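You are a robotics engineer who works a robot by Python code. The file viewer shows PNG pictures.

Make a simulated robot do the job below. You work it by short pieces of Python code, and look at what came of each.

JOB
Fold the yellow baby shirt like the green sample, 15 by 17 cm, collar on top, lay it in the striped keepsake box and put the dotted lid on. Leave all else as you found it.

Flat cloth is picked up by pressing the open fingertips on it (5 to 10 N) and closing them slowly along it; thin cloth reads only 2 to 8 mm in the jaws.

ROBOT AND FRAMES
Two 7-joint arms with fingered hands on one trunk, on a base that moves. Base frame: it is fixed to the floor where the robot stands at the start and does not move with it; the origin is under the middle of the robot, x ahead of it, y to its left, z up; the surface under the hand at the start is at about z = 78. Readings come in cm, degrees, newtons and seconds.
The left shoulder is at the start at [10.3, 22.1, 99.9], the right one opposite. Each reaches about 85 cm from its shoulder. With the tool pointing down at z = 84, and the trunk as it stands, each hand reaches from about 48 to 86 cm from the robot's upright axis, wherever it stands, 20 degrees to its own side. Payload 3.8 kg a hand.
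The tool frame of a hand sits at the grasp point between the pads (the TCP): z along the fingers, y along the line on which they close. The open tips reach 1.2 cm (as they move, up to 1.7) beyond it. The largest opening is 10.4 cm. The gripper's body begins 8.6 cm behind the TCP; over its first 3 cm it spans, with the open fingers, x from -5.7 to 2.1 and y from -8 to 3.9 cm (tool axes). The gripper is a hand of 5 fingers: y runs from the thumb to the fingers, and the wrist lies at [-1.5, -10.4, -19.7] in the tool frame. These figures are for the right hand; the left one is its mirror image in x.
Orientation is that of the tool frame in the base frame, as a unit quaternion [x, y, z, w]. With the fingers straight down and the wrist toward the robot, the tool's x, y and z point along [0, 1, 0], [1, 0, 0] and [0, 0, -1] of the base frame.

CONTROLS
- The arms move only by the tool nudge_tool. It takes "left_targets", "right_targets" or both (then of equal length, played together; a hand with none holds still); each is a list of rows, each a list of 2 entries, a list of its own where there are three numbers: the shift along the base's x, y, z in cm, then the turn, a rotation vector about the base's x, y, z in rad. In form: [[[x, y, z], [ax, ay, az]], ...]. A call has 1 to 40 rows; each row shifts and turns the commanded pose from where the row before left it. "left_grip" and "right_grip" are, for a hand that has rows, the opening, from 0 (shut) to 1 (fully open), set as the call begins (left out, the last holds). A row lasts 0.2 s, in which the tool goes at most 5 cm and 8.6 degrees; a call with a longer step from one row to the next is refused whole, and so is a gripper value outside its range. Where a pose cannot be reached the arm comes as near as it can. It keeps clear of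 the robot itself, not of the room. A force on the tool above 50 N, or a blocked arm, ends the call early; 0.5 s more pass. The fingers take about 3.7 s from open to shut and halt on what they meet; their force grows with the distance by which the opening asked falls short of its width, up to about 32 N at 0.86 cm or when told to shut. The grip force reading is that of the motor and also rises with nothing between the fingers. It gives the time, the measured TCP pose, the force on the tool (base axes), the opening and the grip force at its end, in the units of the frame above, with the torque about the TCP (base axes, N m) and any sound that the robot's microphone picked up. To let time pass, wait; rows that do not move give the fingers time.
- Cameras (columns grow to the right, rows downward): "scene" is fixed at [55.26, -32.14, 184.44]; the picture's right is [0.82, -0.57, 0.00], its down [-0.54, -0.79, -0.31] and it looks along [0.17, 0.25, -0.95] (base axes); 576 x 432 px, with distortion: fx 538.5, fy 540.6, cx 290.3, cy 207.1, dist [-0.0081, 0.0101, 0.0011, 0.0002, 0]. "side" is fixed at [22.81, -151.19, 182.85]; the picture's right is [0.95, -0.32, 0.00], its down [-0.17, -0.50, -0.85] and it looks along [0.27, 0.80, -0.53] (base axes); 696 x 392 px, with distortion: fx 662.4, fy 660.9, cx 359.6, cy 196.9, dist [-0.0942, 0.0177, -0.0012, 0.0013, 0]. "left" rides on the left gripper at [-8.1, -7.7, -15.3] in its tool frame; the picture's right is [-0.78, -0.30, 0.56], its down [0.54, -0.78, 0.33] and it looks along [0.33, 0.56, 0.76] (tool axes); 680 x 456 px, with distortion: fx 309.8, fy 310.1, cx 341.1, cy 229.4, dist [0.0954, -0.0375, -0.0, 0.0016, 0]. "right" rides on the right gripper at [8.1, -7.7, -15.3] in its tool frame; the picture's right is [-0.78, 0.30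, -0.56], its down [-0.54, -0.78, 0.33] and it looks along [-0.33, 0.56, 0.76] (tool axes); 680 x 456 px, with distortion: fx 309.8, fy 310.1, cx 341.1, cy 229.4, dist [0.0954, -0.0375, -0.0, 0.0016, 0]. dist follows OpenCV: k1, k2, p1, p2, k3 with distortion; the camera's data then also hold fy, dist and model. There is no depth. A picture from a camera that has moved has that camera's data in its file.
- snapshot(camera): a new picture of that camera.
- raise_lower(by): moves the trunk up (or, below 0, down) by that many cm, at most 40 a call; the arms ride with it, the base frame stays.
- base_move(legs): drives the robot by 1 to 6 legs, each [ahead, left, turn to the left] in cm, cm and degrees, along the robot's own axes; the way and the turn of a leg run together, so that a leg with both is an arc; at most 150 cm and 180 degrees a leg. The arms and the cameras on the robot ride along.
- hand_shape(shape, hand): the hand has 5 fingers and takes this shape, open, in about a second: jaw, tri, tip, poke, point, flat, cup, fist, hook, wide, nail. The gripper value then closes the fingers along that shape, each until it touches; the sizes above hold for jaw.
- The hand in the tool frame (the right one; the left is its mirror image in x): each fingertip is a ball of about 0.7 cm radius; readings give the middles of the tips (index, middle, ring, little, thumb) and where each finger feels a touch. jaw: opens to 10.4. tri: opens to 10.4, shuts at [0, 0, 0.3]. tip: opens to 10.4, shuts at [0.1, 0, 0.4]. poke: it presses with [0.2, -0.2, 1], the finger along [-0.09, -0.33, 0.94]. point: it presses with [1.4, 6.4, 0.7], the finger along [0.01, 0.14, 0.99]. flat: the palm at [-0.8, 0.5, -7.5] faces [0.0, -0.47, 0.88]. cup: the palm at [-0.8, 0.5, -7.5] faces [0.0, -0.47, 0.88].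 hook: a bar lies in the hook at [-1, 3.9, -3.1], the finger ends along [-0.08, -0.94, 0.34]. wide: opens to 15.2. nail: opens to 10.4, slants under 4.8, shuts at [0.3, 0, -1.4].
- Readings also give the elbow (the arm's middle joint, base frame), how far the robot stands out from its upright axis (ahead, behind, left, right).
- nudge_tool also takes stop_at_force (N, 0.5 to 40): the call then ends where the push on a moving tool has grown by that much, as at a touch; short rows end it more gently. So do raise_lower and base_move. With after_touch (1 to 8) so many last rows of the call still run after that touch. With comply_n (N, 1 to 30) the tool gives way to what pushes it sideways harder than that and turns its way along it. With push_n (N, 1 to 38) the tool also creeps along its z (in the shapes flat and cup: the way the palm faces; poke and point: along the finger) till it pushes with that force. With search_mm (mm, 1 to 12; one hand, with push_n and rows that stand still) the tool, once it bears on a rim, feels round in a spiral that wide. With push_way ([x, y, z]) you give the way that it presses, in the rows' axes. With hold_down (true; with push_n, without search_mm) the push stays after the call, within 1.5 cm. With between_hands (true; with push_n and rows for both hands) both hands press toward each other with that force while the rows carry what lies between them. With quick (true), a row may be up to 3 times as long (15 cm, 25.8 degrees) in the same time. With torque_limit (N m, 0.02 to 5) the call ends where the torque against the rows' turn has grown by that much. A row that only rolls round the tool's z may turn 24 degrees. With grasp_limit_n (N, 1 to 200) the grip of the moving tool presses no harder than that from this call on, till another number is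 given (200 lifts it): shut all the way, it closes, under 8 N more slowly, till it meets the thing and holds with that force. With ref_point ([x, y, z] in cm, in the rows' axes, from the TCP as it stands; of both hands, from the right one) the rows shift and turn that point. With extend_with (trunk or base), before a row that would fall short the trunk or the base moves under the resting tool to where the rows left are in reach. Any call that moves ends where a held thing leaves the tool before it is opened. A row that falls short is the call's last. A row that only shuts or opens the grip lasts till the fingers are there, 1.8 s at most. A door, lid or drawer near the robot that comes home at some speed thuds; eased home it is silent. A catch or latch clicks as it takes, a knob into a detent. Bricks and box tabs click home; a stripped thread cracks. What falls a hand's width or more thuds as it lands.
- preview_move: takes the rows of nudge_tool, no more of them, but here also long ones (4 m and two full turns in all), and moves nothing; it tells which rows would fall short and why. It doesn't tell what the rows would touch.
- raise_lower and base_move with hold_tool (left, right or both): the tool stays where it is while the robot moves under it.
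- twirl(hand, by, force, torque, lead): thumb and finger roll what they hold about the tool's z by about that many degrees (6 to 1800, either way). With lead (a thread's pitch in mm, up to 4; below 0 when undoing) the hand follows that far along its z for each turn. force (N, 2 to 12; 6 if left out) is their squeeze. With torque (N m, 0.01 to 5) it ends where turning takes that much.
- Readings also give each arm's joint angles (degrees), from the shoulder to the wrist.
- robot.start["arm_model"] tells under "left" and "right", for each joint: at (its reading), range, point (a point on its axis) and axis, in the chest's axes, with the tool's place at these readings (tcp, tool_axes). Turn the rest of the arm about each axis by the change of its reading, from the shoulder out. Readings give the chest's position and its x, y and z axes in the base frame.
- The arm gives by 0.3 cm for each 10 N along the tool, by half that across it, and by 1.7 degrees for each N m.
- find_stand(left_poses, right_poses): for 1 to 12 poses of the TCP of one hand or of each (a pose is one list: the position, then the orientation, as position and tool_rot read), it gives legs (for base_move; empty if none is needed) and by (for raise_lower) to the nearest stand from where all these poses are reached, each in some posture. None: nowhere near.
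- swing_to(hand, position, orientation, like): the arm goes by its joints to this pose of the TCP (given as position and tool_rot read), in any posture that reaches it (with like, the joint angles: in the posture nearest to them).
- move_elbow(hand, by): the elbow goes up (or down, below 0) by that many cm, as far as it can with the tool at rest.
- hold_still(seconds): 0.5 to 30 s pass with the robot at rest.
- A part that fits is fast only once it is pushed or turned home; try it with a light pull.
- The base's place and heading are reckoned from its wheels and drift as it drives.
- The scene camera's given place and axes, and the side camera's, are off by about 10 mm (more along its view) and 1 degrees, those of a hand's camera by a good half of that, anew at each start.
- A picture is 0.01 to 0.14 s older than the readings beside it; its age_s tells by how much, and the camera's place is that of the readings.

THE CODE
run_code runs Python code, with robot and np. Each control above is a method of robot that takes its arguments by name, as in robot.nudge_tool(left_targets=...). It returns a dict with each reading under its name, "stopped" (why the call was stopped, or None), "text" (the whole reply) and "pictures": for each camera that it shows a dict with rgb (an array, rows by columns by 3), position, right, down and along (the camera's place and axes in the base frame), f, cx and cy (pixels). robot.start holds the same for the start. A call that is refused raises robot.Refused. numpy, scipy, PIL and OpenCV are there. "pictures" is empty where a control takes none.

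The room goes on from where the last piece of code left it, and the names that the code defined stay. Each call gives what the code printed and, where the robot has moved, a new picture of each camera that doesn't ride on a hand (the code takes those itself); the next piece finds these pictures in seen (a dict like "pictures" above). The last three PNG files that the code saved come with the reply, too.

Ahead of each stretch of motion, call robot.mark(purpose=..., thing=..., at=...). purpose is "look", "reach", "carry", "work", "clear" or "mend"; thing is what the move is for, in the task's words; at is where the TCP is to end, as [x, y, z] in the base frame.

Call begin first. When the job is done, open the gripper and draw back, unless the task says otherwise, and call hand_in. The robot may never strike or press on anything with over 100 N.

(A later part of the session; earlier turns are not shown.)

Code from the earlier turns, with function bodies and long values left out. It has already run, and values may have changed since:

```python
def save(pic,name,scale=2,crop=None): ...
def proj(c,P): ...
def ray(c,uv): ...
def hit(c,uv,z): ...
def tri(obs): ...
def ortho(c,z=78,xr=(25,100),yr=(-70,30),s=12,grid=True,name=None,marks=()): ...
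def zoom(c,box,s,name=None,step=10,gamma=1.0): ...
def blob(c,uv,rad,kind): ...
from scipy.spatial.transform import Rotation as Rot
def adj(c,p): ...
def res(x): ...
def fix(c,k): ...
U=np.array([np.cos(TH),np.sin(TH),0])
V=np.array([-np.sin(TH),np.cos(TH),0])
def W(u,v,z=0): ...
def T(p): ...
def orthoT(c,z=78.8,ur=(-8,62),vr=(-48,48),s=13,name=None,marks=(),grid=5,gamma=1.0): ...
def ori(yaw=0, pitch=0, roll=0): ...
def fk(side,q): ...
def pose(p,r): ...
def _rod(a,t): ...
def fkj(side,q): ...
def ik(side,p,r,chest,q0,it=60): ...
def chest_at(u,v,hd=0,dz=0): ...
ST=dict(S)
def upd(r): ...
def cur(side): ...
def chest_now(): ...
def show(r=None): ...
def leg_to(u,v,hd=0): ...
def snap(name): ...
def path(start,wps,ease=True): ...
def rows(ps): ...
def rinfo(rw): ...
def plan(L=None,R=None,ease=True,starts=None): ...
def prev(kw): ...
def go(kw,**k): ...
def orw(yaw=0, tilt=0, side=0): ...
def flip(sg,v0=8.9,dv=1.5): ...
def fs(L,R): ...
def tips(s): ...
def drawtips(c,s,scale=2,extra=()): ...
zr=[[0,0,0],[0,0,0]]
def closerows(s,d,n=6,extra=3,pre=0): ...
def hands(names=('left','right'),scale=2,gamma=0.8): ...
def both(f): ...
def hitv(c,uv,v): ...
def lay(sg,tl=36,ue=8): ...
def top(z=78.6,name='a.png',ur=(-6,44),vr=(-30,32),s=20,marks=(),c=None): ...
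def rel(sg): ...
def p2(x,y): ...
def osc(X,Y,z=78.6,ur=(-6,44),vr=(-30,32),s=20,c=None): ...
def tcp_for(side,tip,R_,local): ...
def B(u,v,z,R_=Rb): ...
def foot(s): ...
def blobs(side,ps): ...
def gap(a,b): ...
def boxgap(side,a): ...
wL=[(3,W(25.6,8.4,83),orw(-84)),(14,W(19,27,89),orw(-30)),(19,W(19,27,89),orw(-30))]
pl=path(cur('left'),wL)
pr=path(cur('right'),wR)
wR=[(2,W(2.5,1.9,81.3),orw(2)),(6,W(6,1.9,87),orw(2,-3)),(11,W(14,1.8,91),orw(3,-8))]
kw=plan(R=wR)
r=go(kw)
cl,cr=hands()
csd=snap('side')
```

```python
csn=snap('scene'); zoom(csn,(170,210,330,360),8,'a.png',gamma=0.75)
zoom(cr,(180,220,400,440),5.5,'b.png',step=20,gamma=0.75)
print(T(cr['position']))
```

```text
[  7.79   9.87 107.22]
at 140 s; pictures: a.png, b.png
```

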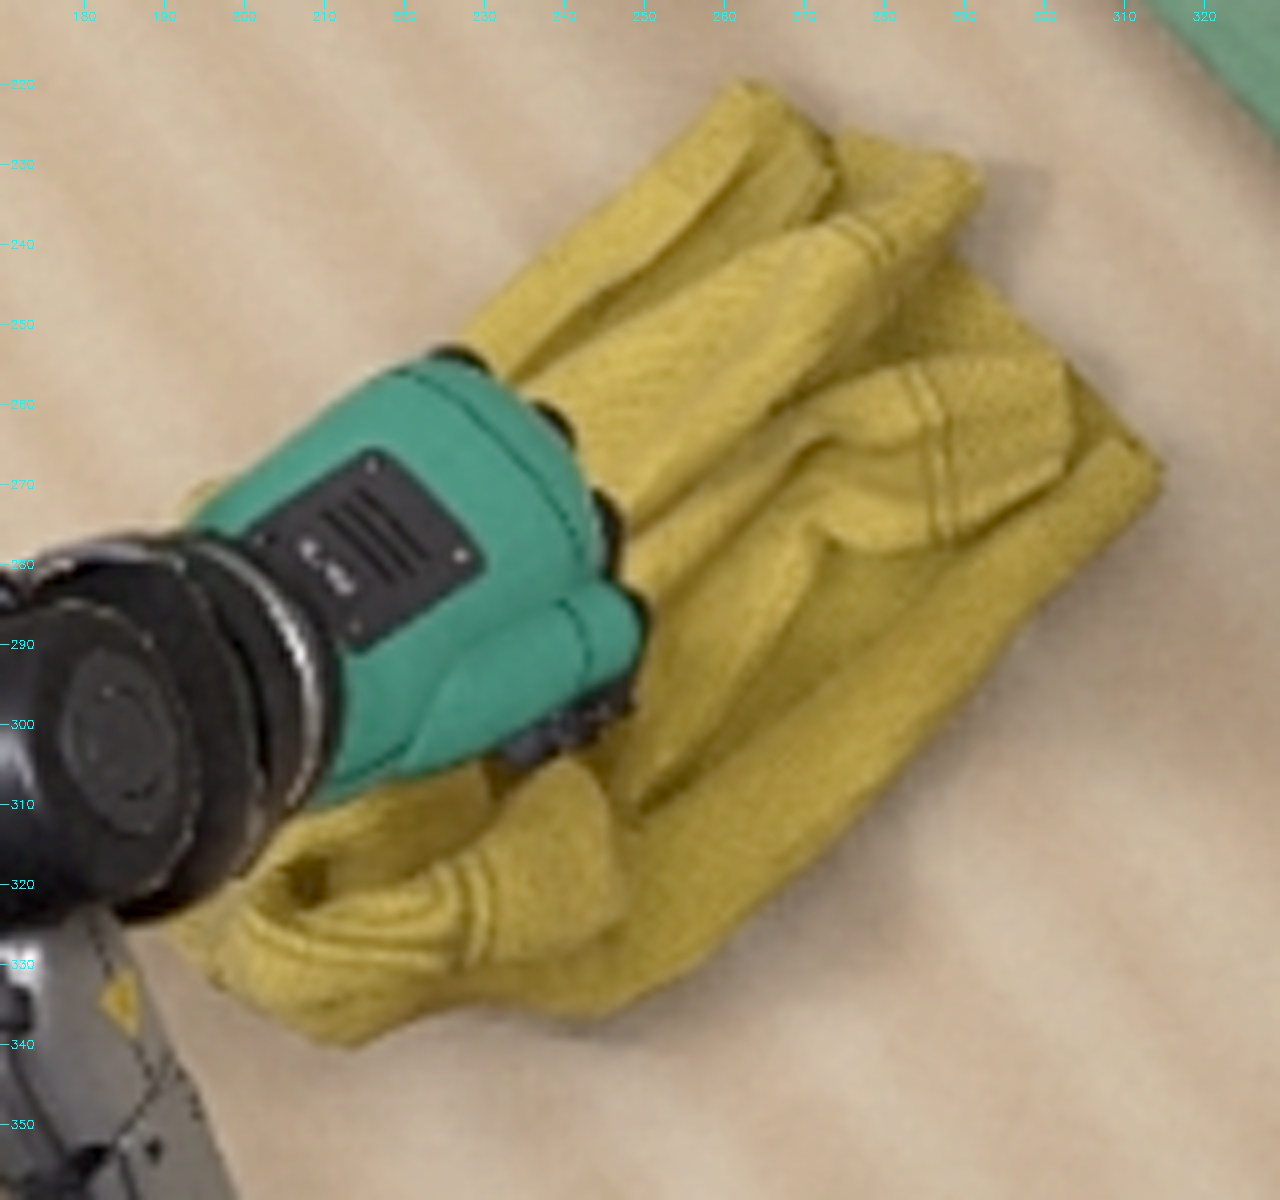

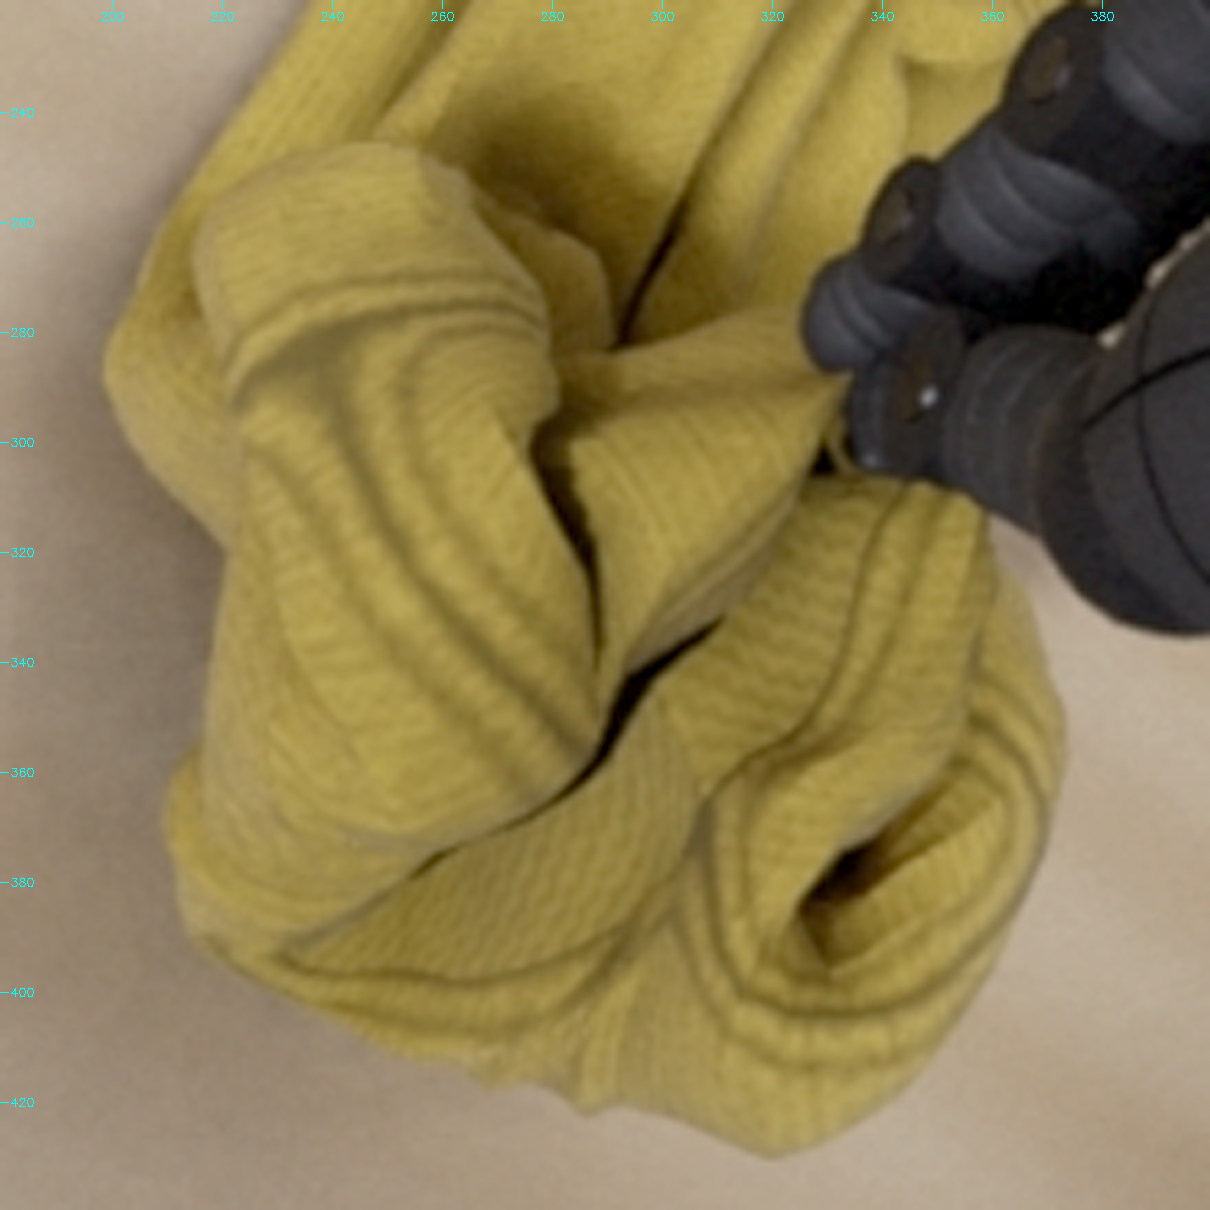

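```python
for ob in([(csn,(204,327)),(cr,(325,403))],[(csn,(228,322)),(cr,(358,350))]):
    P,e=tri(ob); print(T(P),e)
wR=[(5,W(20.5,1.8,90.3),orw(3,-12)),(8,W(23.5,1.8,88.6),orw(4,-14))]
kw=plan(R=wR); r=prev(kw)
r=go(kw)
cl,cr=hands(); csd=snap('side'); zoom(csd,(230,150,420,300),7,'c.png',step=0,gamma=0.8);
```

```text
[ 8.01 -1.27 88.5 ] [array([ 0.6, -0.6]), array([-0.8,  2.9])]
[11.8  -3.1  87.05] [array([ 0.9, -1.4]), array([-0.7,  4.5])]
{'right_targets': (8, np.float64(1.72), np.float64(1.0))}
every row is in reach
right fingertips at the last pose, as now bent (base frame): [[62.3, -9.7, 88.2], [63.0, -11.4, 88.0], [63.1, -13.2, 88.5], [63.9, -14.5, 89.6], [62.1, -10.7, 88.4]]
stopped: None t 142.3 
left T [19.03 26.94 89.  ] F [-0.1, 0.0, 0.2] w 2.84 gf 0.1 q [ 94.  64. -73.  97.  86. -61.   2.] elb [-18.48  48.14 104.19]
right T [23.49  1.84 88.58] F [-0.4, 0.0, -0.1] w 0.0 gf 32.6 q [ 91.   7. -59.  63.  48. -91.  42.] elb [ -4.69 -21.99 100.91]
at 143 s; pictures: scene, side, a.png, b.png, c.png
```

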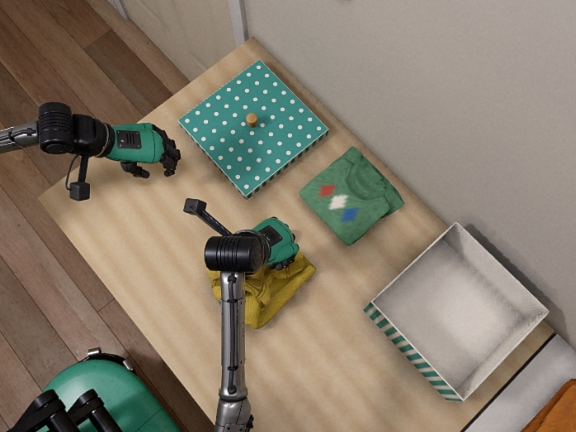

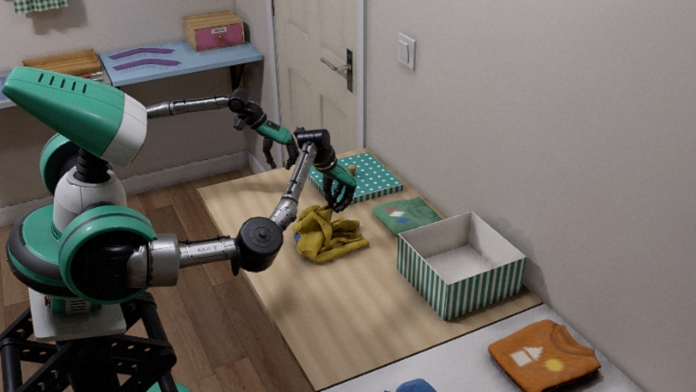

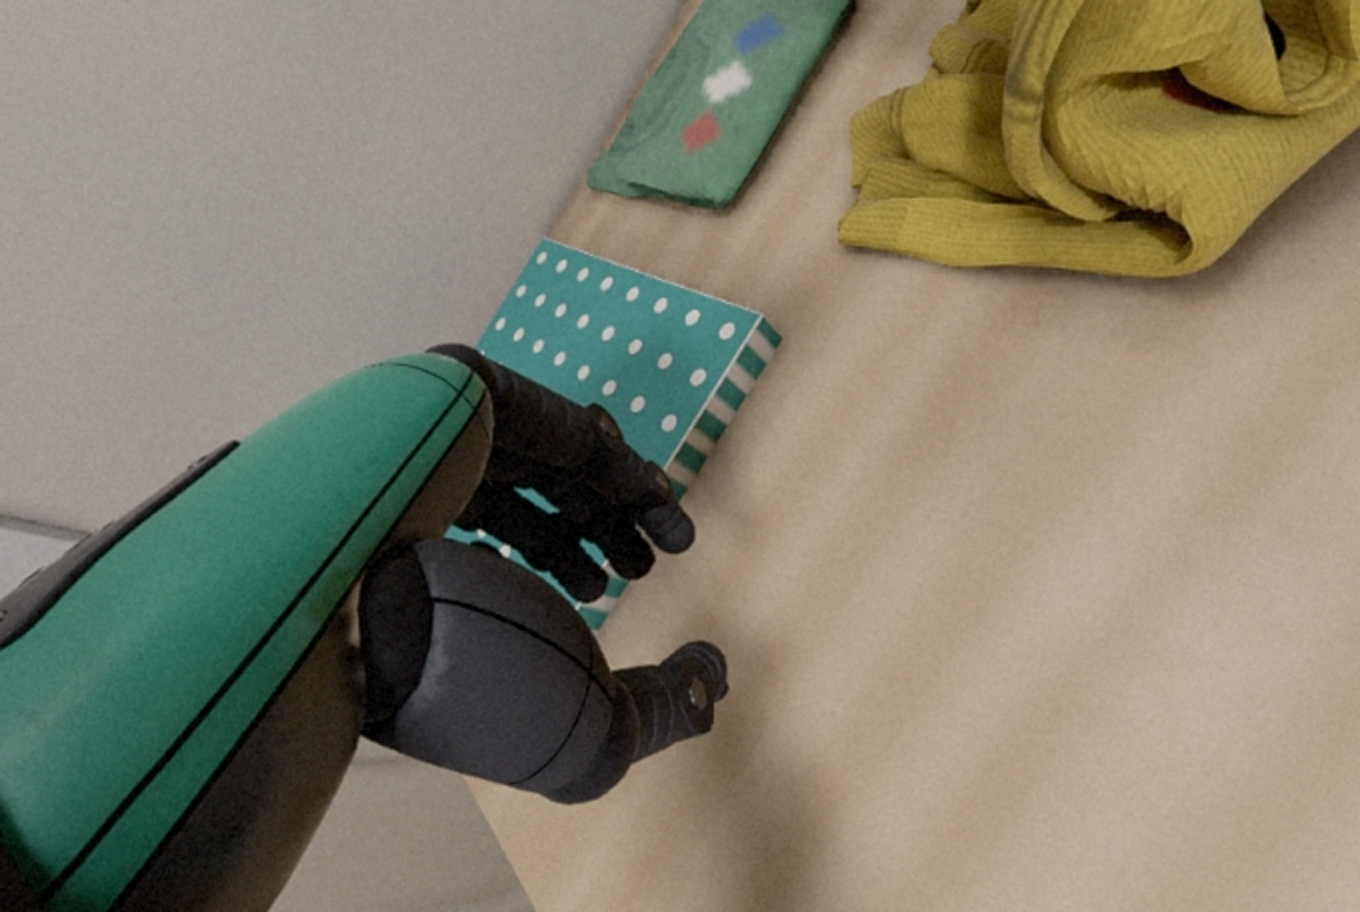

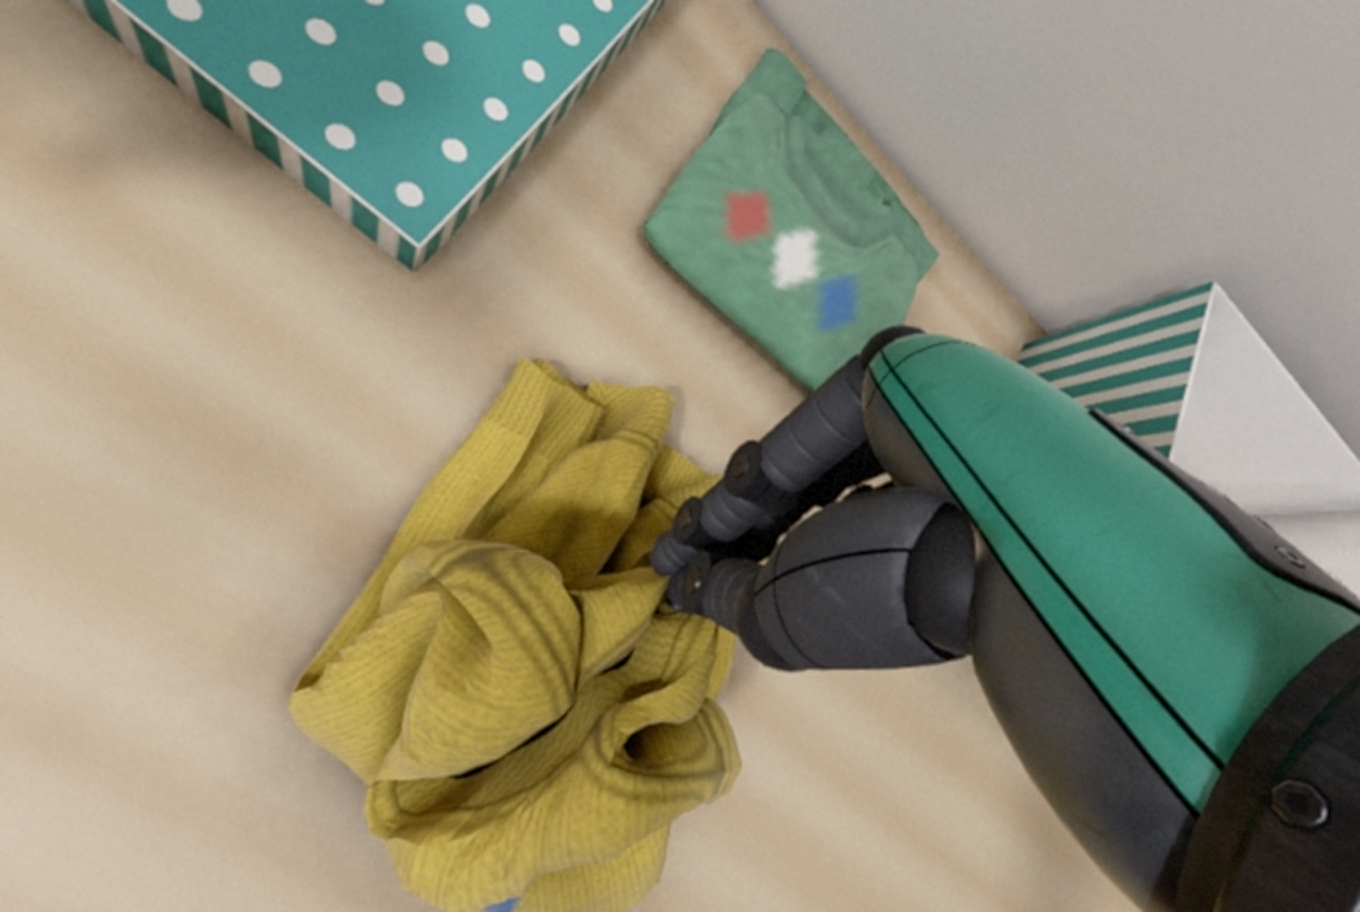

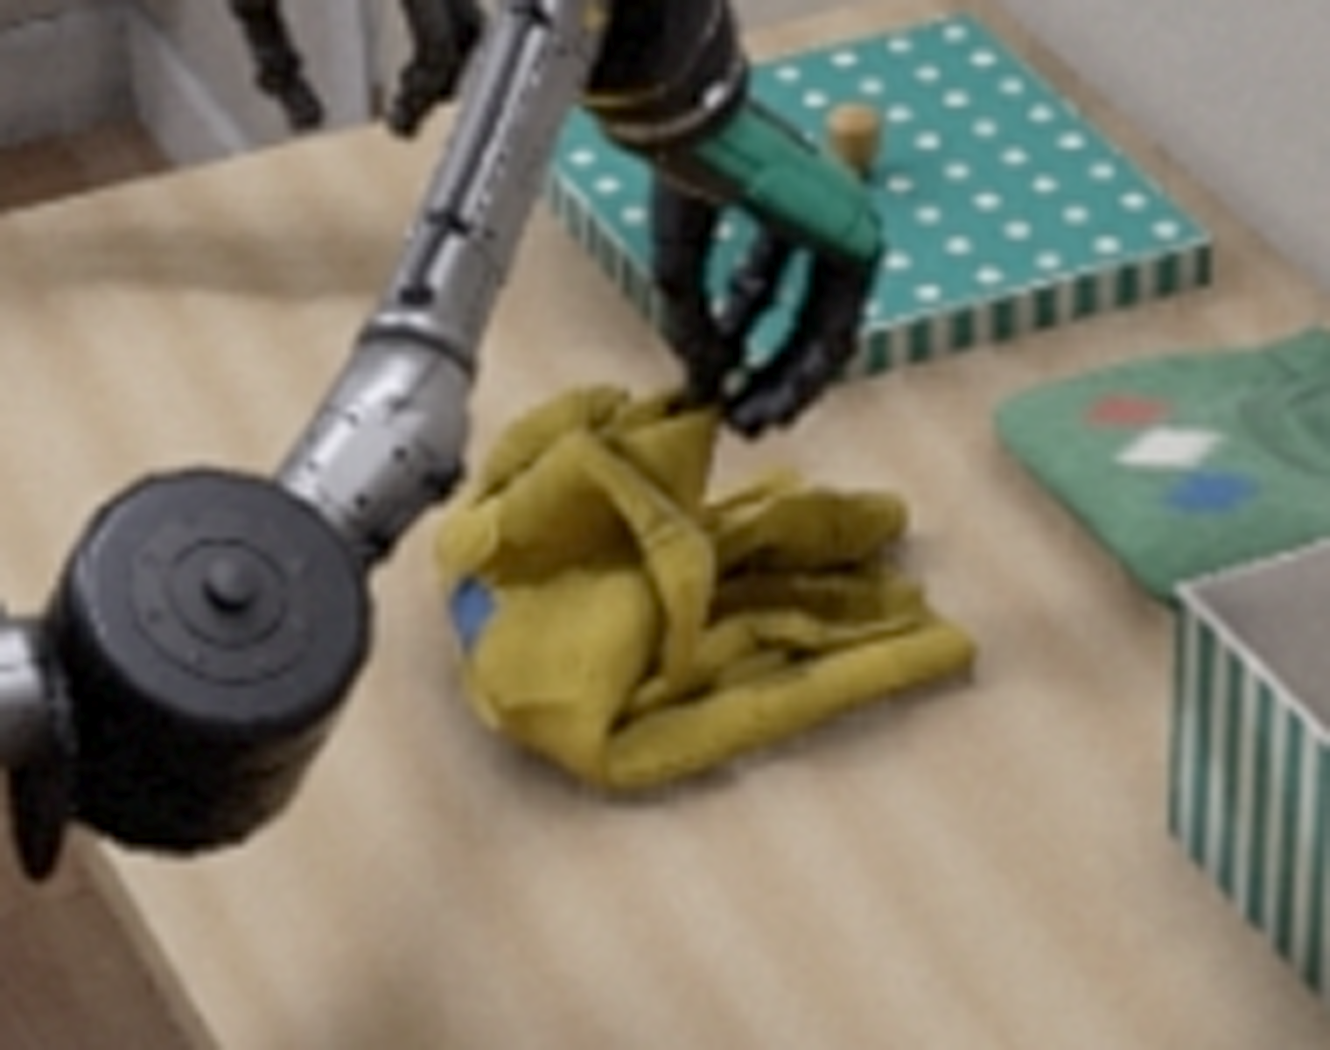

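```python
robot.mark(purpose='mend',thing='yellow baby shirt (lay the collar half back flat)',at=list(map(float,W(1.5,1.9,79.8))))
wR=[(4,W(19,1.8,91.3),orw(3,-10)),(8,W(11.5,1.8,91.3),orw(3,-5)),(13,W(4.5,1.9,86.3),orw(2,0))]
kw=plan(R=wR); r=prev(kw)
r=go(kw)
cl,cr=hands(); csd=snap('side'); zoom(csd,(220,150,410,300),7,'c.png',step=0,gamma=0.8);
```

```text
{'right_targets': (13, np.float64(2.24), np.float64(1.4))}
every row is in reach
right fingertips at the last pose, as now bent (base frame): [[43.7, -12.5, 85.9], [44.3, -14.2, 85.8], [44.2, -15.9, 86.3], [44.7, -17.4, 87.5], [43.3, -13.4, 86.0]]
stopped: None t 146.2 
left T [19.02 26.94 88.99] F [-0.1, 0.1, 0.2] w 2.84 gf 0.1 q [ 94.  64. -73.  97.  86. -61.   2.] elb [-18.48  48.14 104.3 ]
right T [ 4.43  1.92 86.34] F [0.1, 0.5, -0.1] w 0.0 gf 31.7 q [  77.   24.  -67.  123.   36. -107.   76.] elb [ -8.42 -30.71  94.6 ]
at 146 s; pictures: scene, side, a.png, b.png, c.png
```

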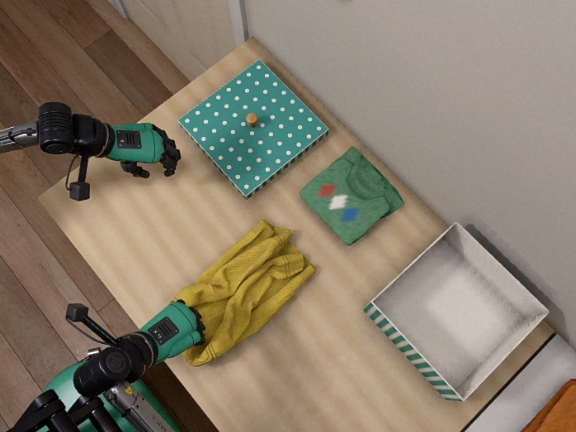

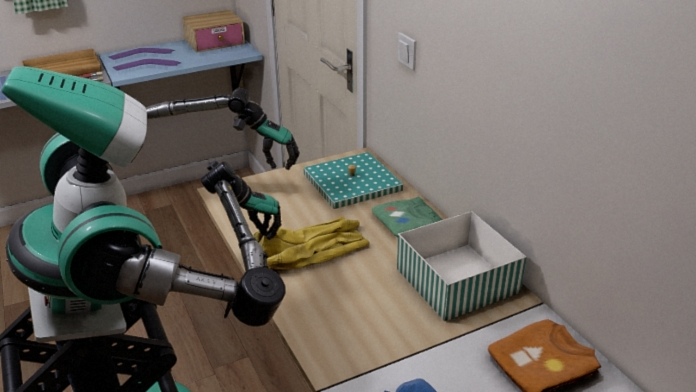

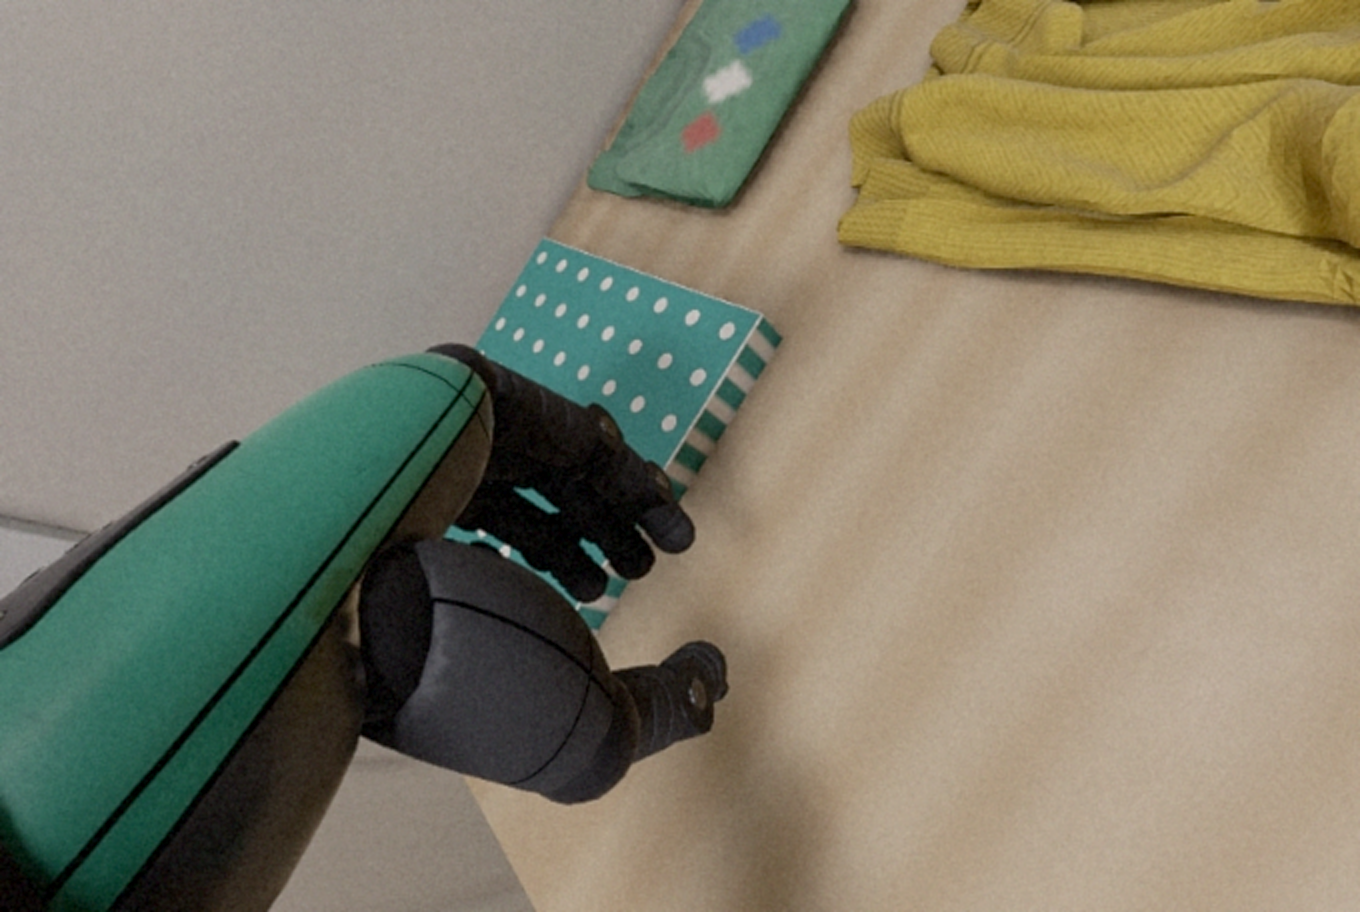

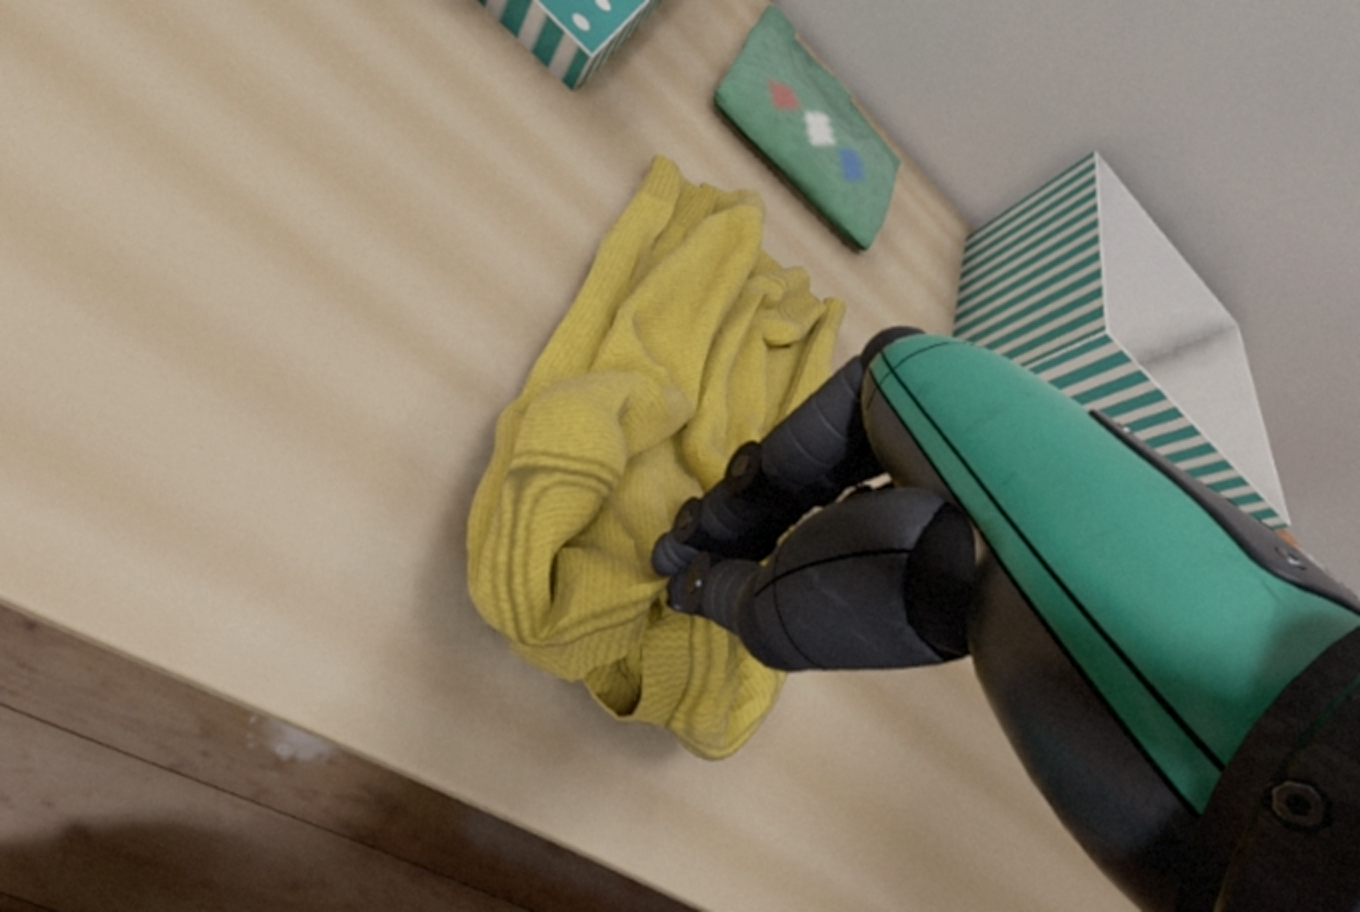

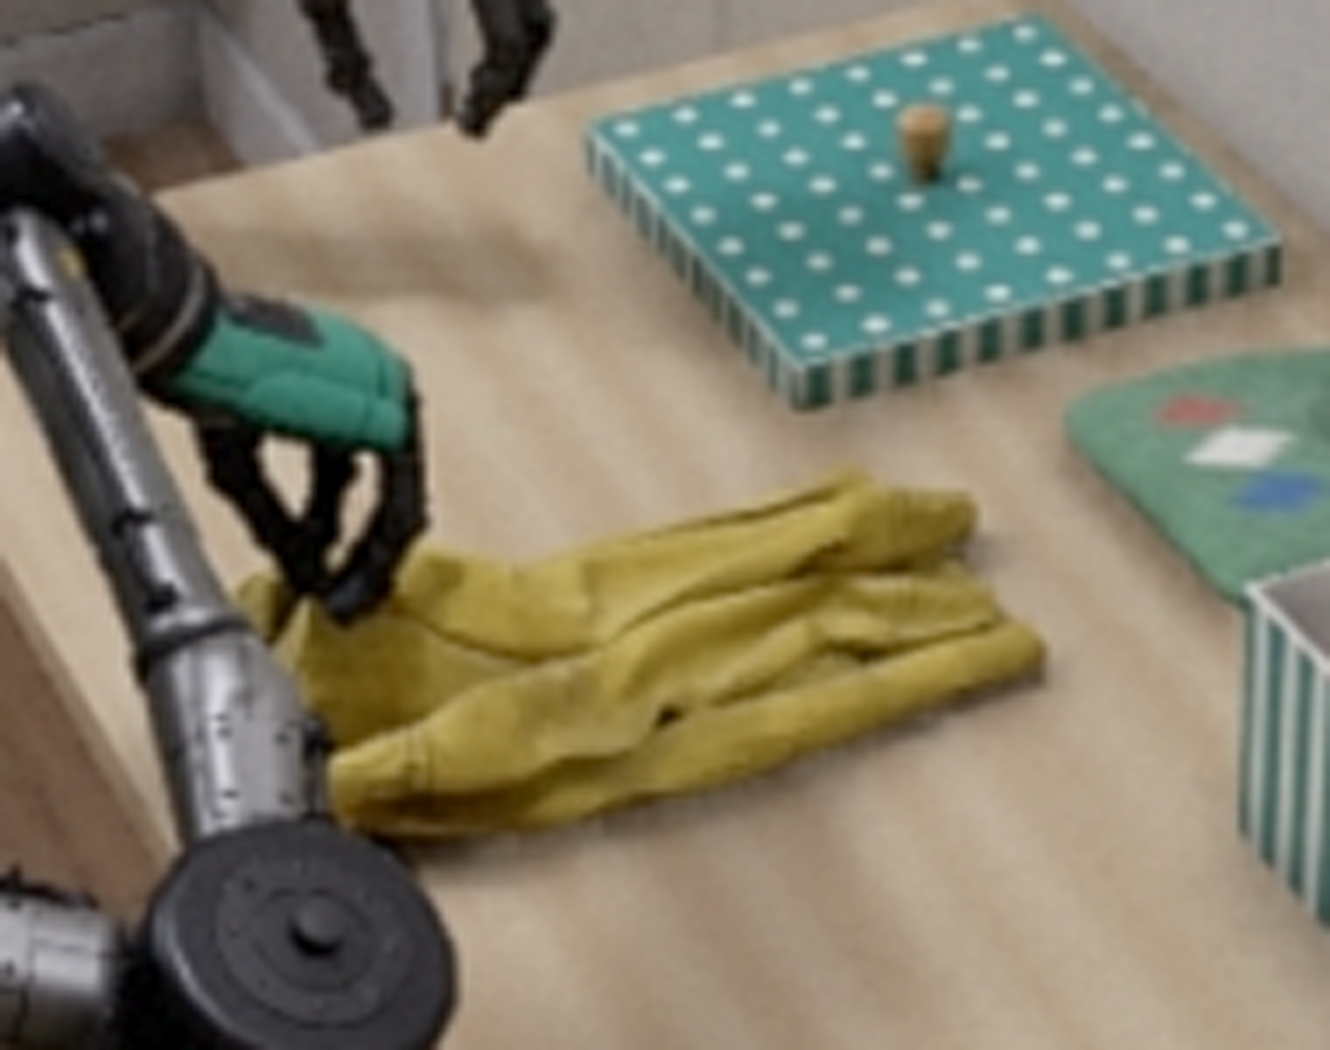

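```python
r=go(plan(R=[(4,W(2.2,1.9,81.6),orw(2)),(6,W(1.7,1.9,79.6),orw(2))]))
def osh(sg,tilt,yaw=86,side=12): return Rot.from_rotvec(-V*np.radians(tilt))*orw(-sg*yaw,0,-sg*side)
wR=[(4,W(0.6,1.9,79.6),orw(2)),(7,W(0.8,1.2,83.5),orw(4)),(21,W(3,-8.5,84),osh(-1,35))]
wL=[(7,W(16,24,88.5),orw(-40)),(21,W(3,11.5,84),osh(1,35))]
kw=plan(L=wL,R=wR); r=prev(kw)
pl=path(cur('left'),wL);pr=path(cur('right'),wR); print(np.round([gap(a,b) for a,b in zip(pl,pr)],1))
cr=snap('right'); zoom(cr,(0,0,680,456),2,'a.png',step=0,gamma=0.8);
```

```text
stopped: None t 147.9 
left T [19.02 26.94 89.  ] F [-0.1, 0.0, 0.2] w 2.84 gf 0.0 q [ 94.  64. -73.  97.  86. -61.   2.] elb [-18.5   48.12 104.2 ]
right T [ 1.76  1.93 79.58] F [0.0, 0.1, 0.3] w 0.0 gf 32.1 q [  71.   27.  -75.  126.   27. -102.   80.] elb [-10.32 -31.94  91.92]
{'left_targets': (21, np.float64(1.81), np.float64(6.2)), 'right_targets': (21, np.float64(1.87), np.float64(9.6))}
every row is in reach
left fingertips at the last pose, as now bent (base frame): [[40.8, -6.0, 83.8], [42.1, -5.7, 84.8], [43.3, -5.3, 86.0], [43.8, -5.2, 87.9], [40.8, -1.9, 83.5]]
right fingertips at the last pose, as now bent (base frame): [[43.4, -23.5, 83.3], [44.8, -23.1, 84.3], [46.1, -23.5, 85.6], [46.6, -23.6, 87.4], [44.2, -24.0, 83.8]]
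[17.5 17.5 17.5 17.3 16.9 16.1 15.1 14.5 14.4 14.6 15.2 16.3 15.  13.8 12.8 12.  11.6 11.4 11.5 11.6 11.6 11.6]
at 149 s; pictures: scene, side, a.png
```

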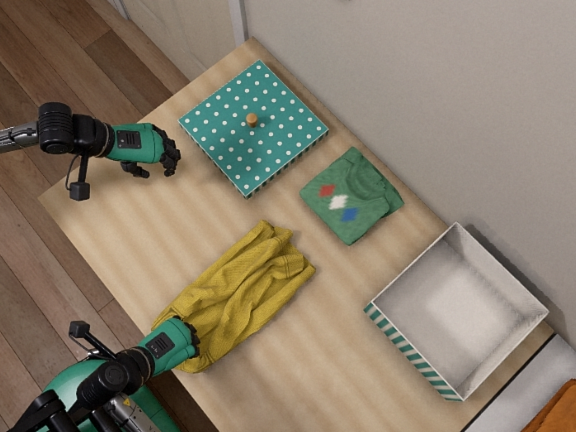

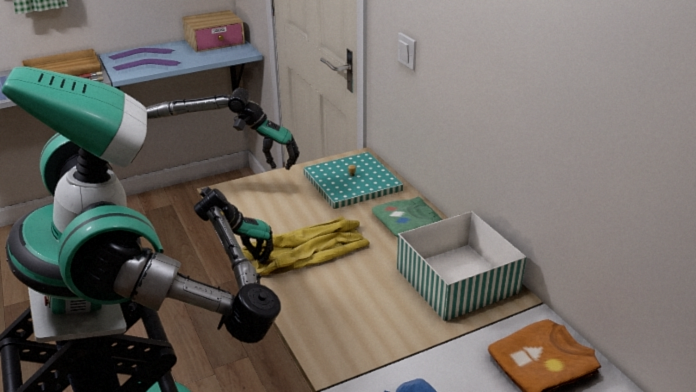

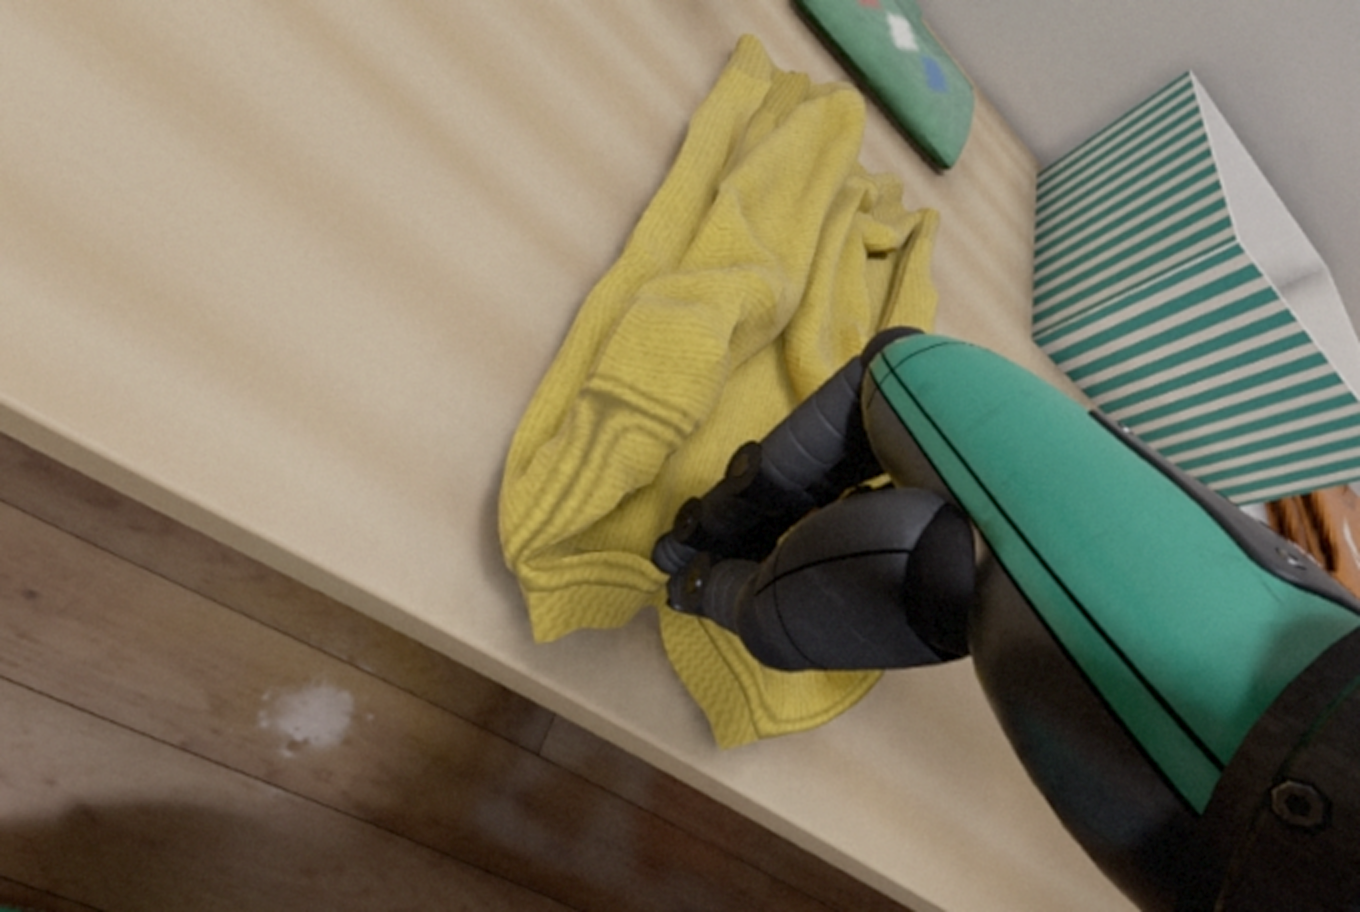

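```python
show()
top(name='t.png')
```

```text
left T [19.02 26.94 89.  ] F [-0.1, 0.0, 0.2] w 2.84 gf 0.0 q [ 94.  64. -73.  97.  86. -61.   2.] elb [-18.5   48.12 104.2 ]
right T [ 1.76  1.93 79.58] F [0.0, 0.1, 0.3] w 0.0 gf 32.1 q [  71.   27.  -75.  126.   27. -102.   80.] elb [-10.32 -31.94  91.92]
at 153 s; pictures: t.png
```

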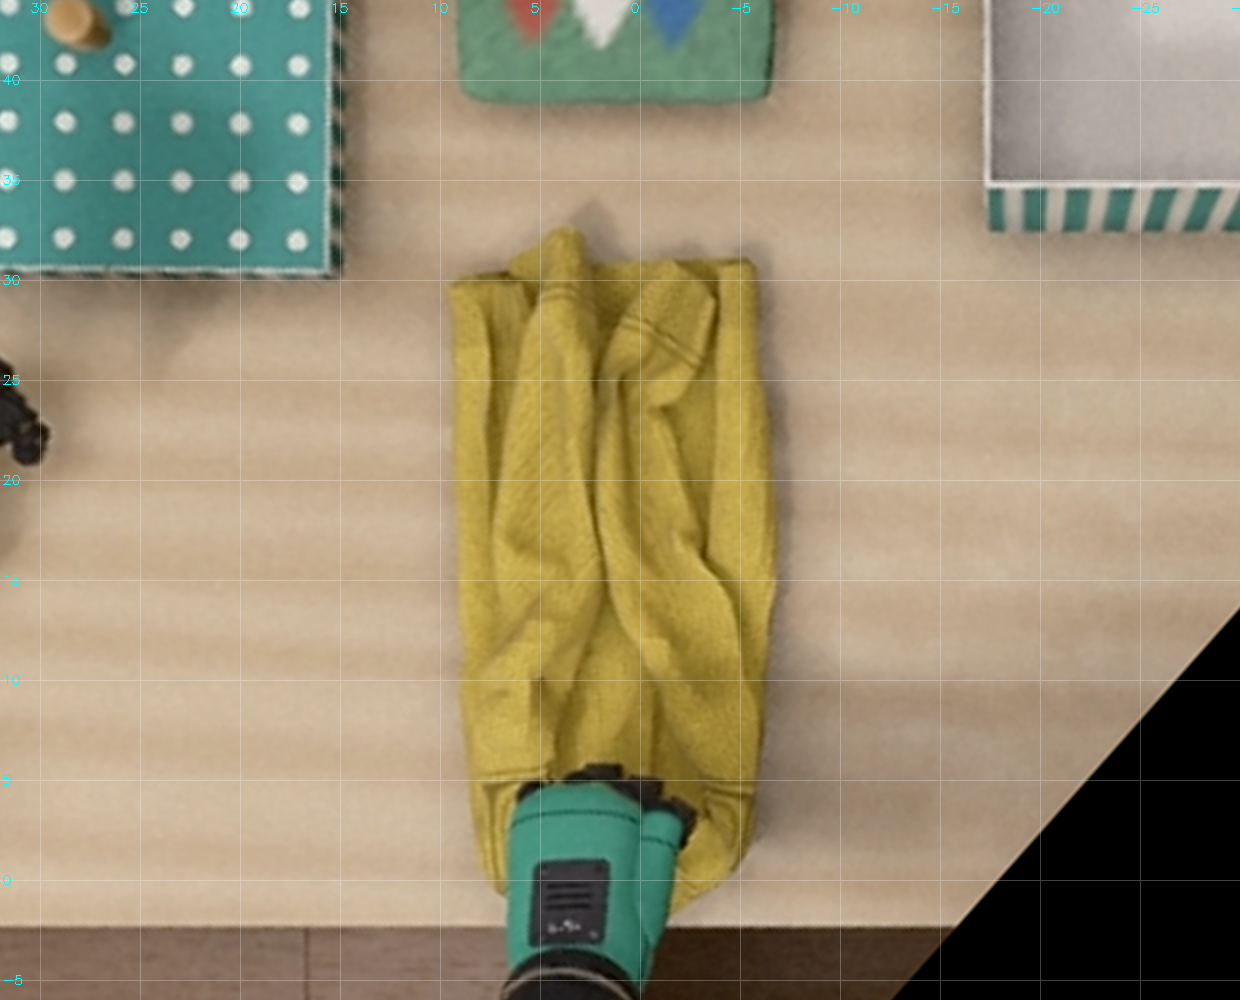

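```python
for nm,w in(('L',wL),('R',wR)):
    for k,p,r in w: print(nm,k,T(p),np.round(r.as_matrix().T@U,2),np.round([r.apply([0,0,1])@U,r.apply([0,0,1])@V,r.apply([0,0,1])[2]],2))
print({k:rinfo(v) for k,v in kw.items() if k.endswith('targets')})
print(ST.keys())
cl,cr=hands()
print(foot('right'))
```

```text
L 7 [16.  24.  88.5] [0.64 0.77 0.  ] [ 0.  0. -1.]
L 21 [ 3.  11.5 84. ] [ 0.83 -0.06  0.56] [ 0.56 -0.21 -0.8 ]
R 4 [ 0.6  1.9 79.6] [-0.03  1.    0.  ] [ 0.  0. -1.]
R 7 [ 0.8  1.2 83.5] [-0.07  1.    0.  ] [ 0.  0. -1.]
R 21 [ 3.  -8.5 84. ] [-0.83 -0.06  0.56] [ 0.56  0.21 -0.8 ]
{'left_targets': (21, np.float64(1.81), np.float64(6.2)), 'right_targets': (21, np.float64(1.87), np.float64(9.6))}
dict_keys(['stopped', 'text', 't', 'left_position', 'left_tool_rot', 'left_wrist_force', 'left_wrist_torque', 'left_grip_width', 'left_finger_force', 'left_shape', 'left_fingertips', 'left_joint angles', 'left_elbow', 'right_position', 'right_tool_rot', 'right_wrist_force', 'right_wrist_torque', 'right_grip_width', 'right_finger_force', 'right_shape', 'right_fingertips', 'right_joint angles', 'right_elbow', 'trunk travel left (down, up)', 'robot x, y, heading', 'stands out', 'chest position', 'chest axes', 'pictures', 'arm_model', "left joints allow a turn about the tool's z of", "right joints allow a turn about the tool's z of", 'left_mean force', 'right_mean force', 'moved under the tool (ahead, left, up)'])
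[array([ 1.82,  2.71, 79.19]), array([ 2.24,  0.88, 79.11]), array([ 1.88, -0.9 , 79.62]), array([ 1.38,  1.72, 79.33])]
at 158 s; pictures: a.png, b.png
```

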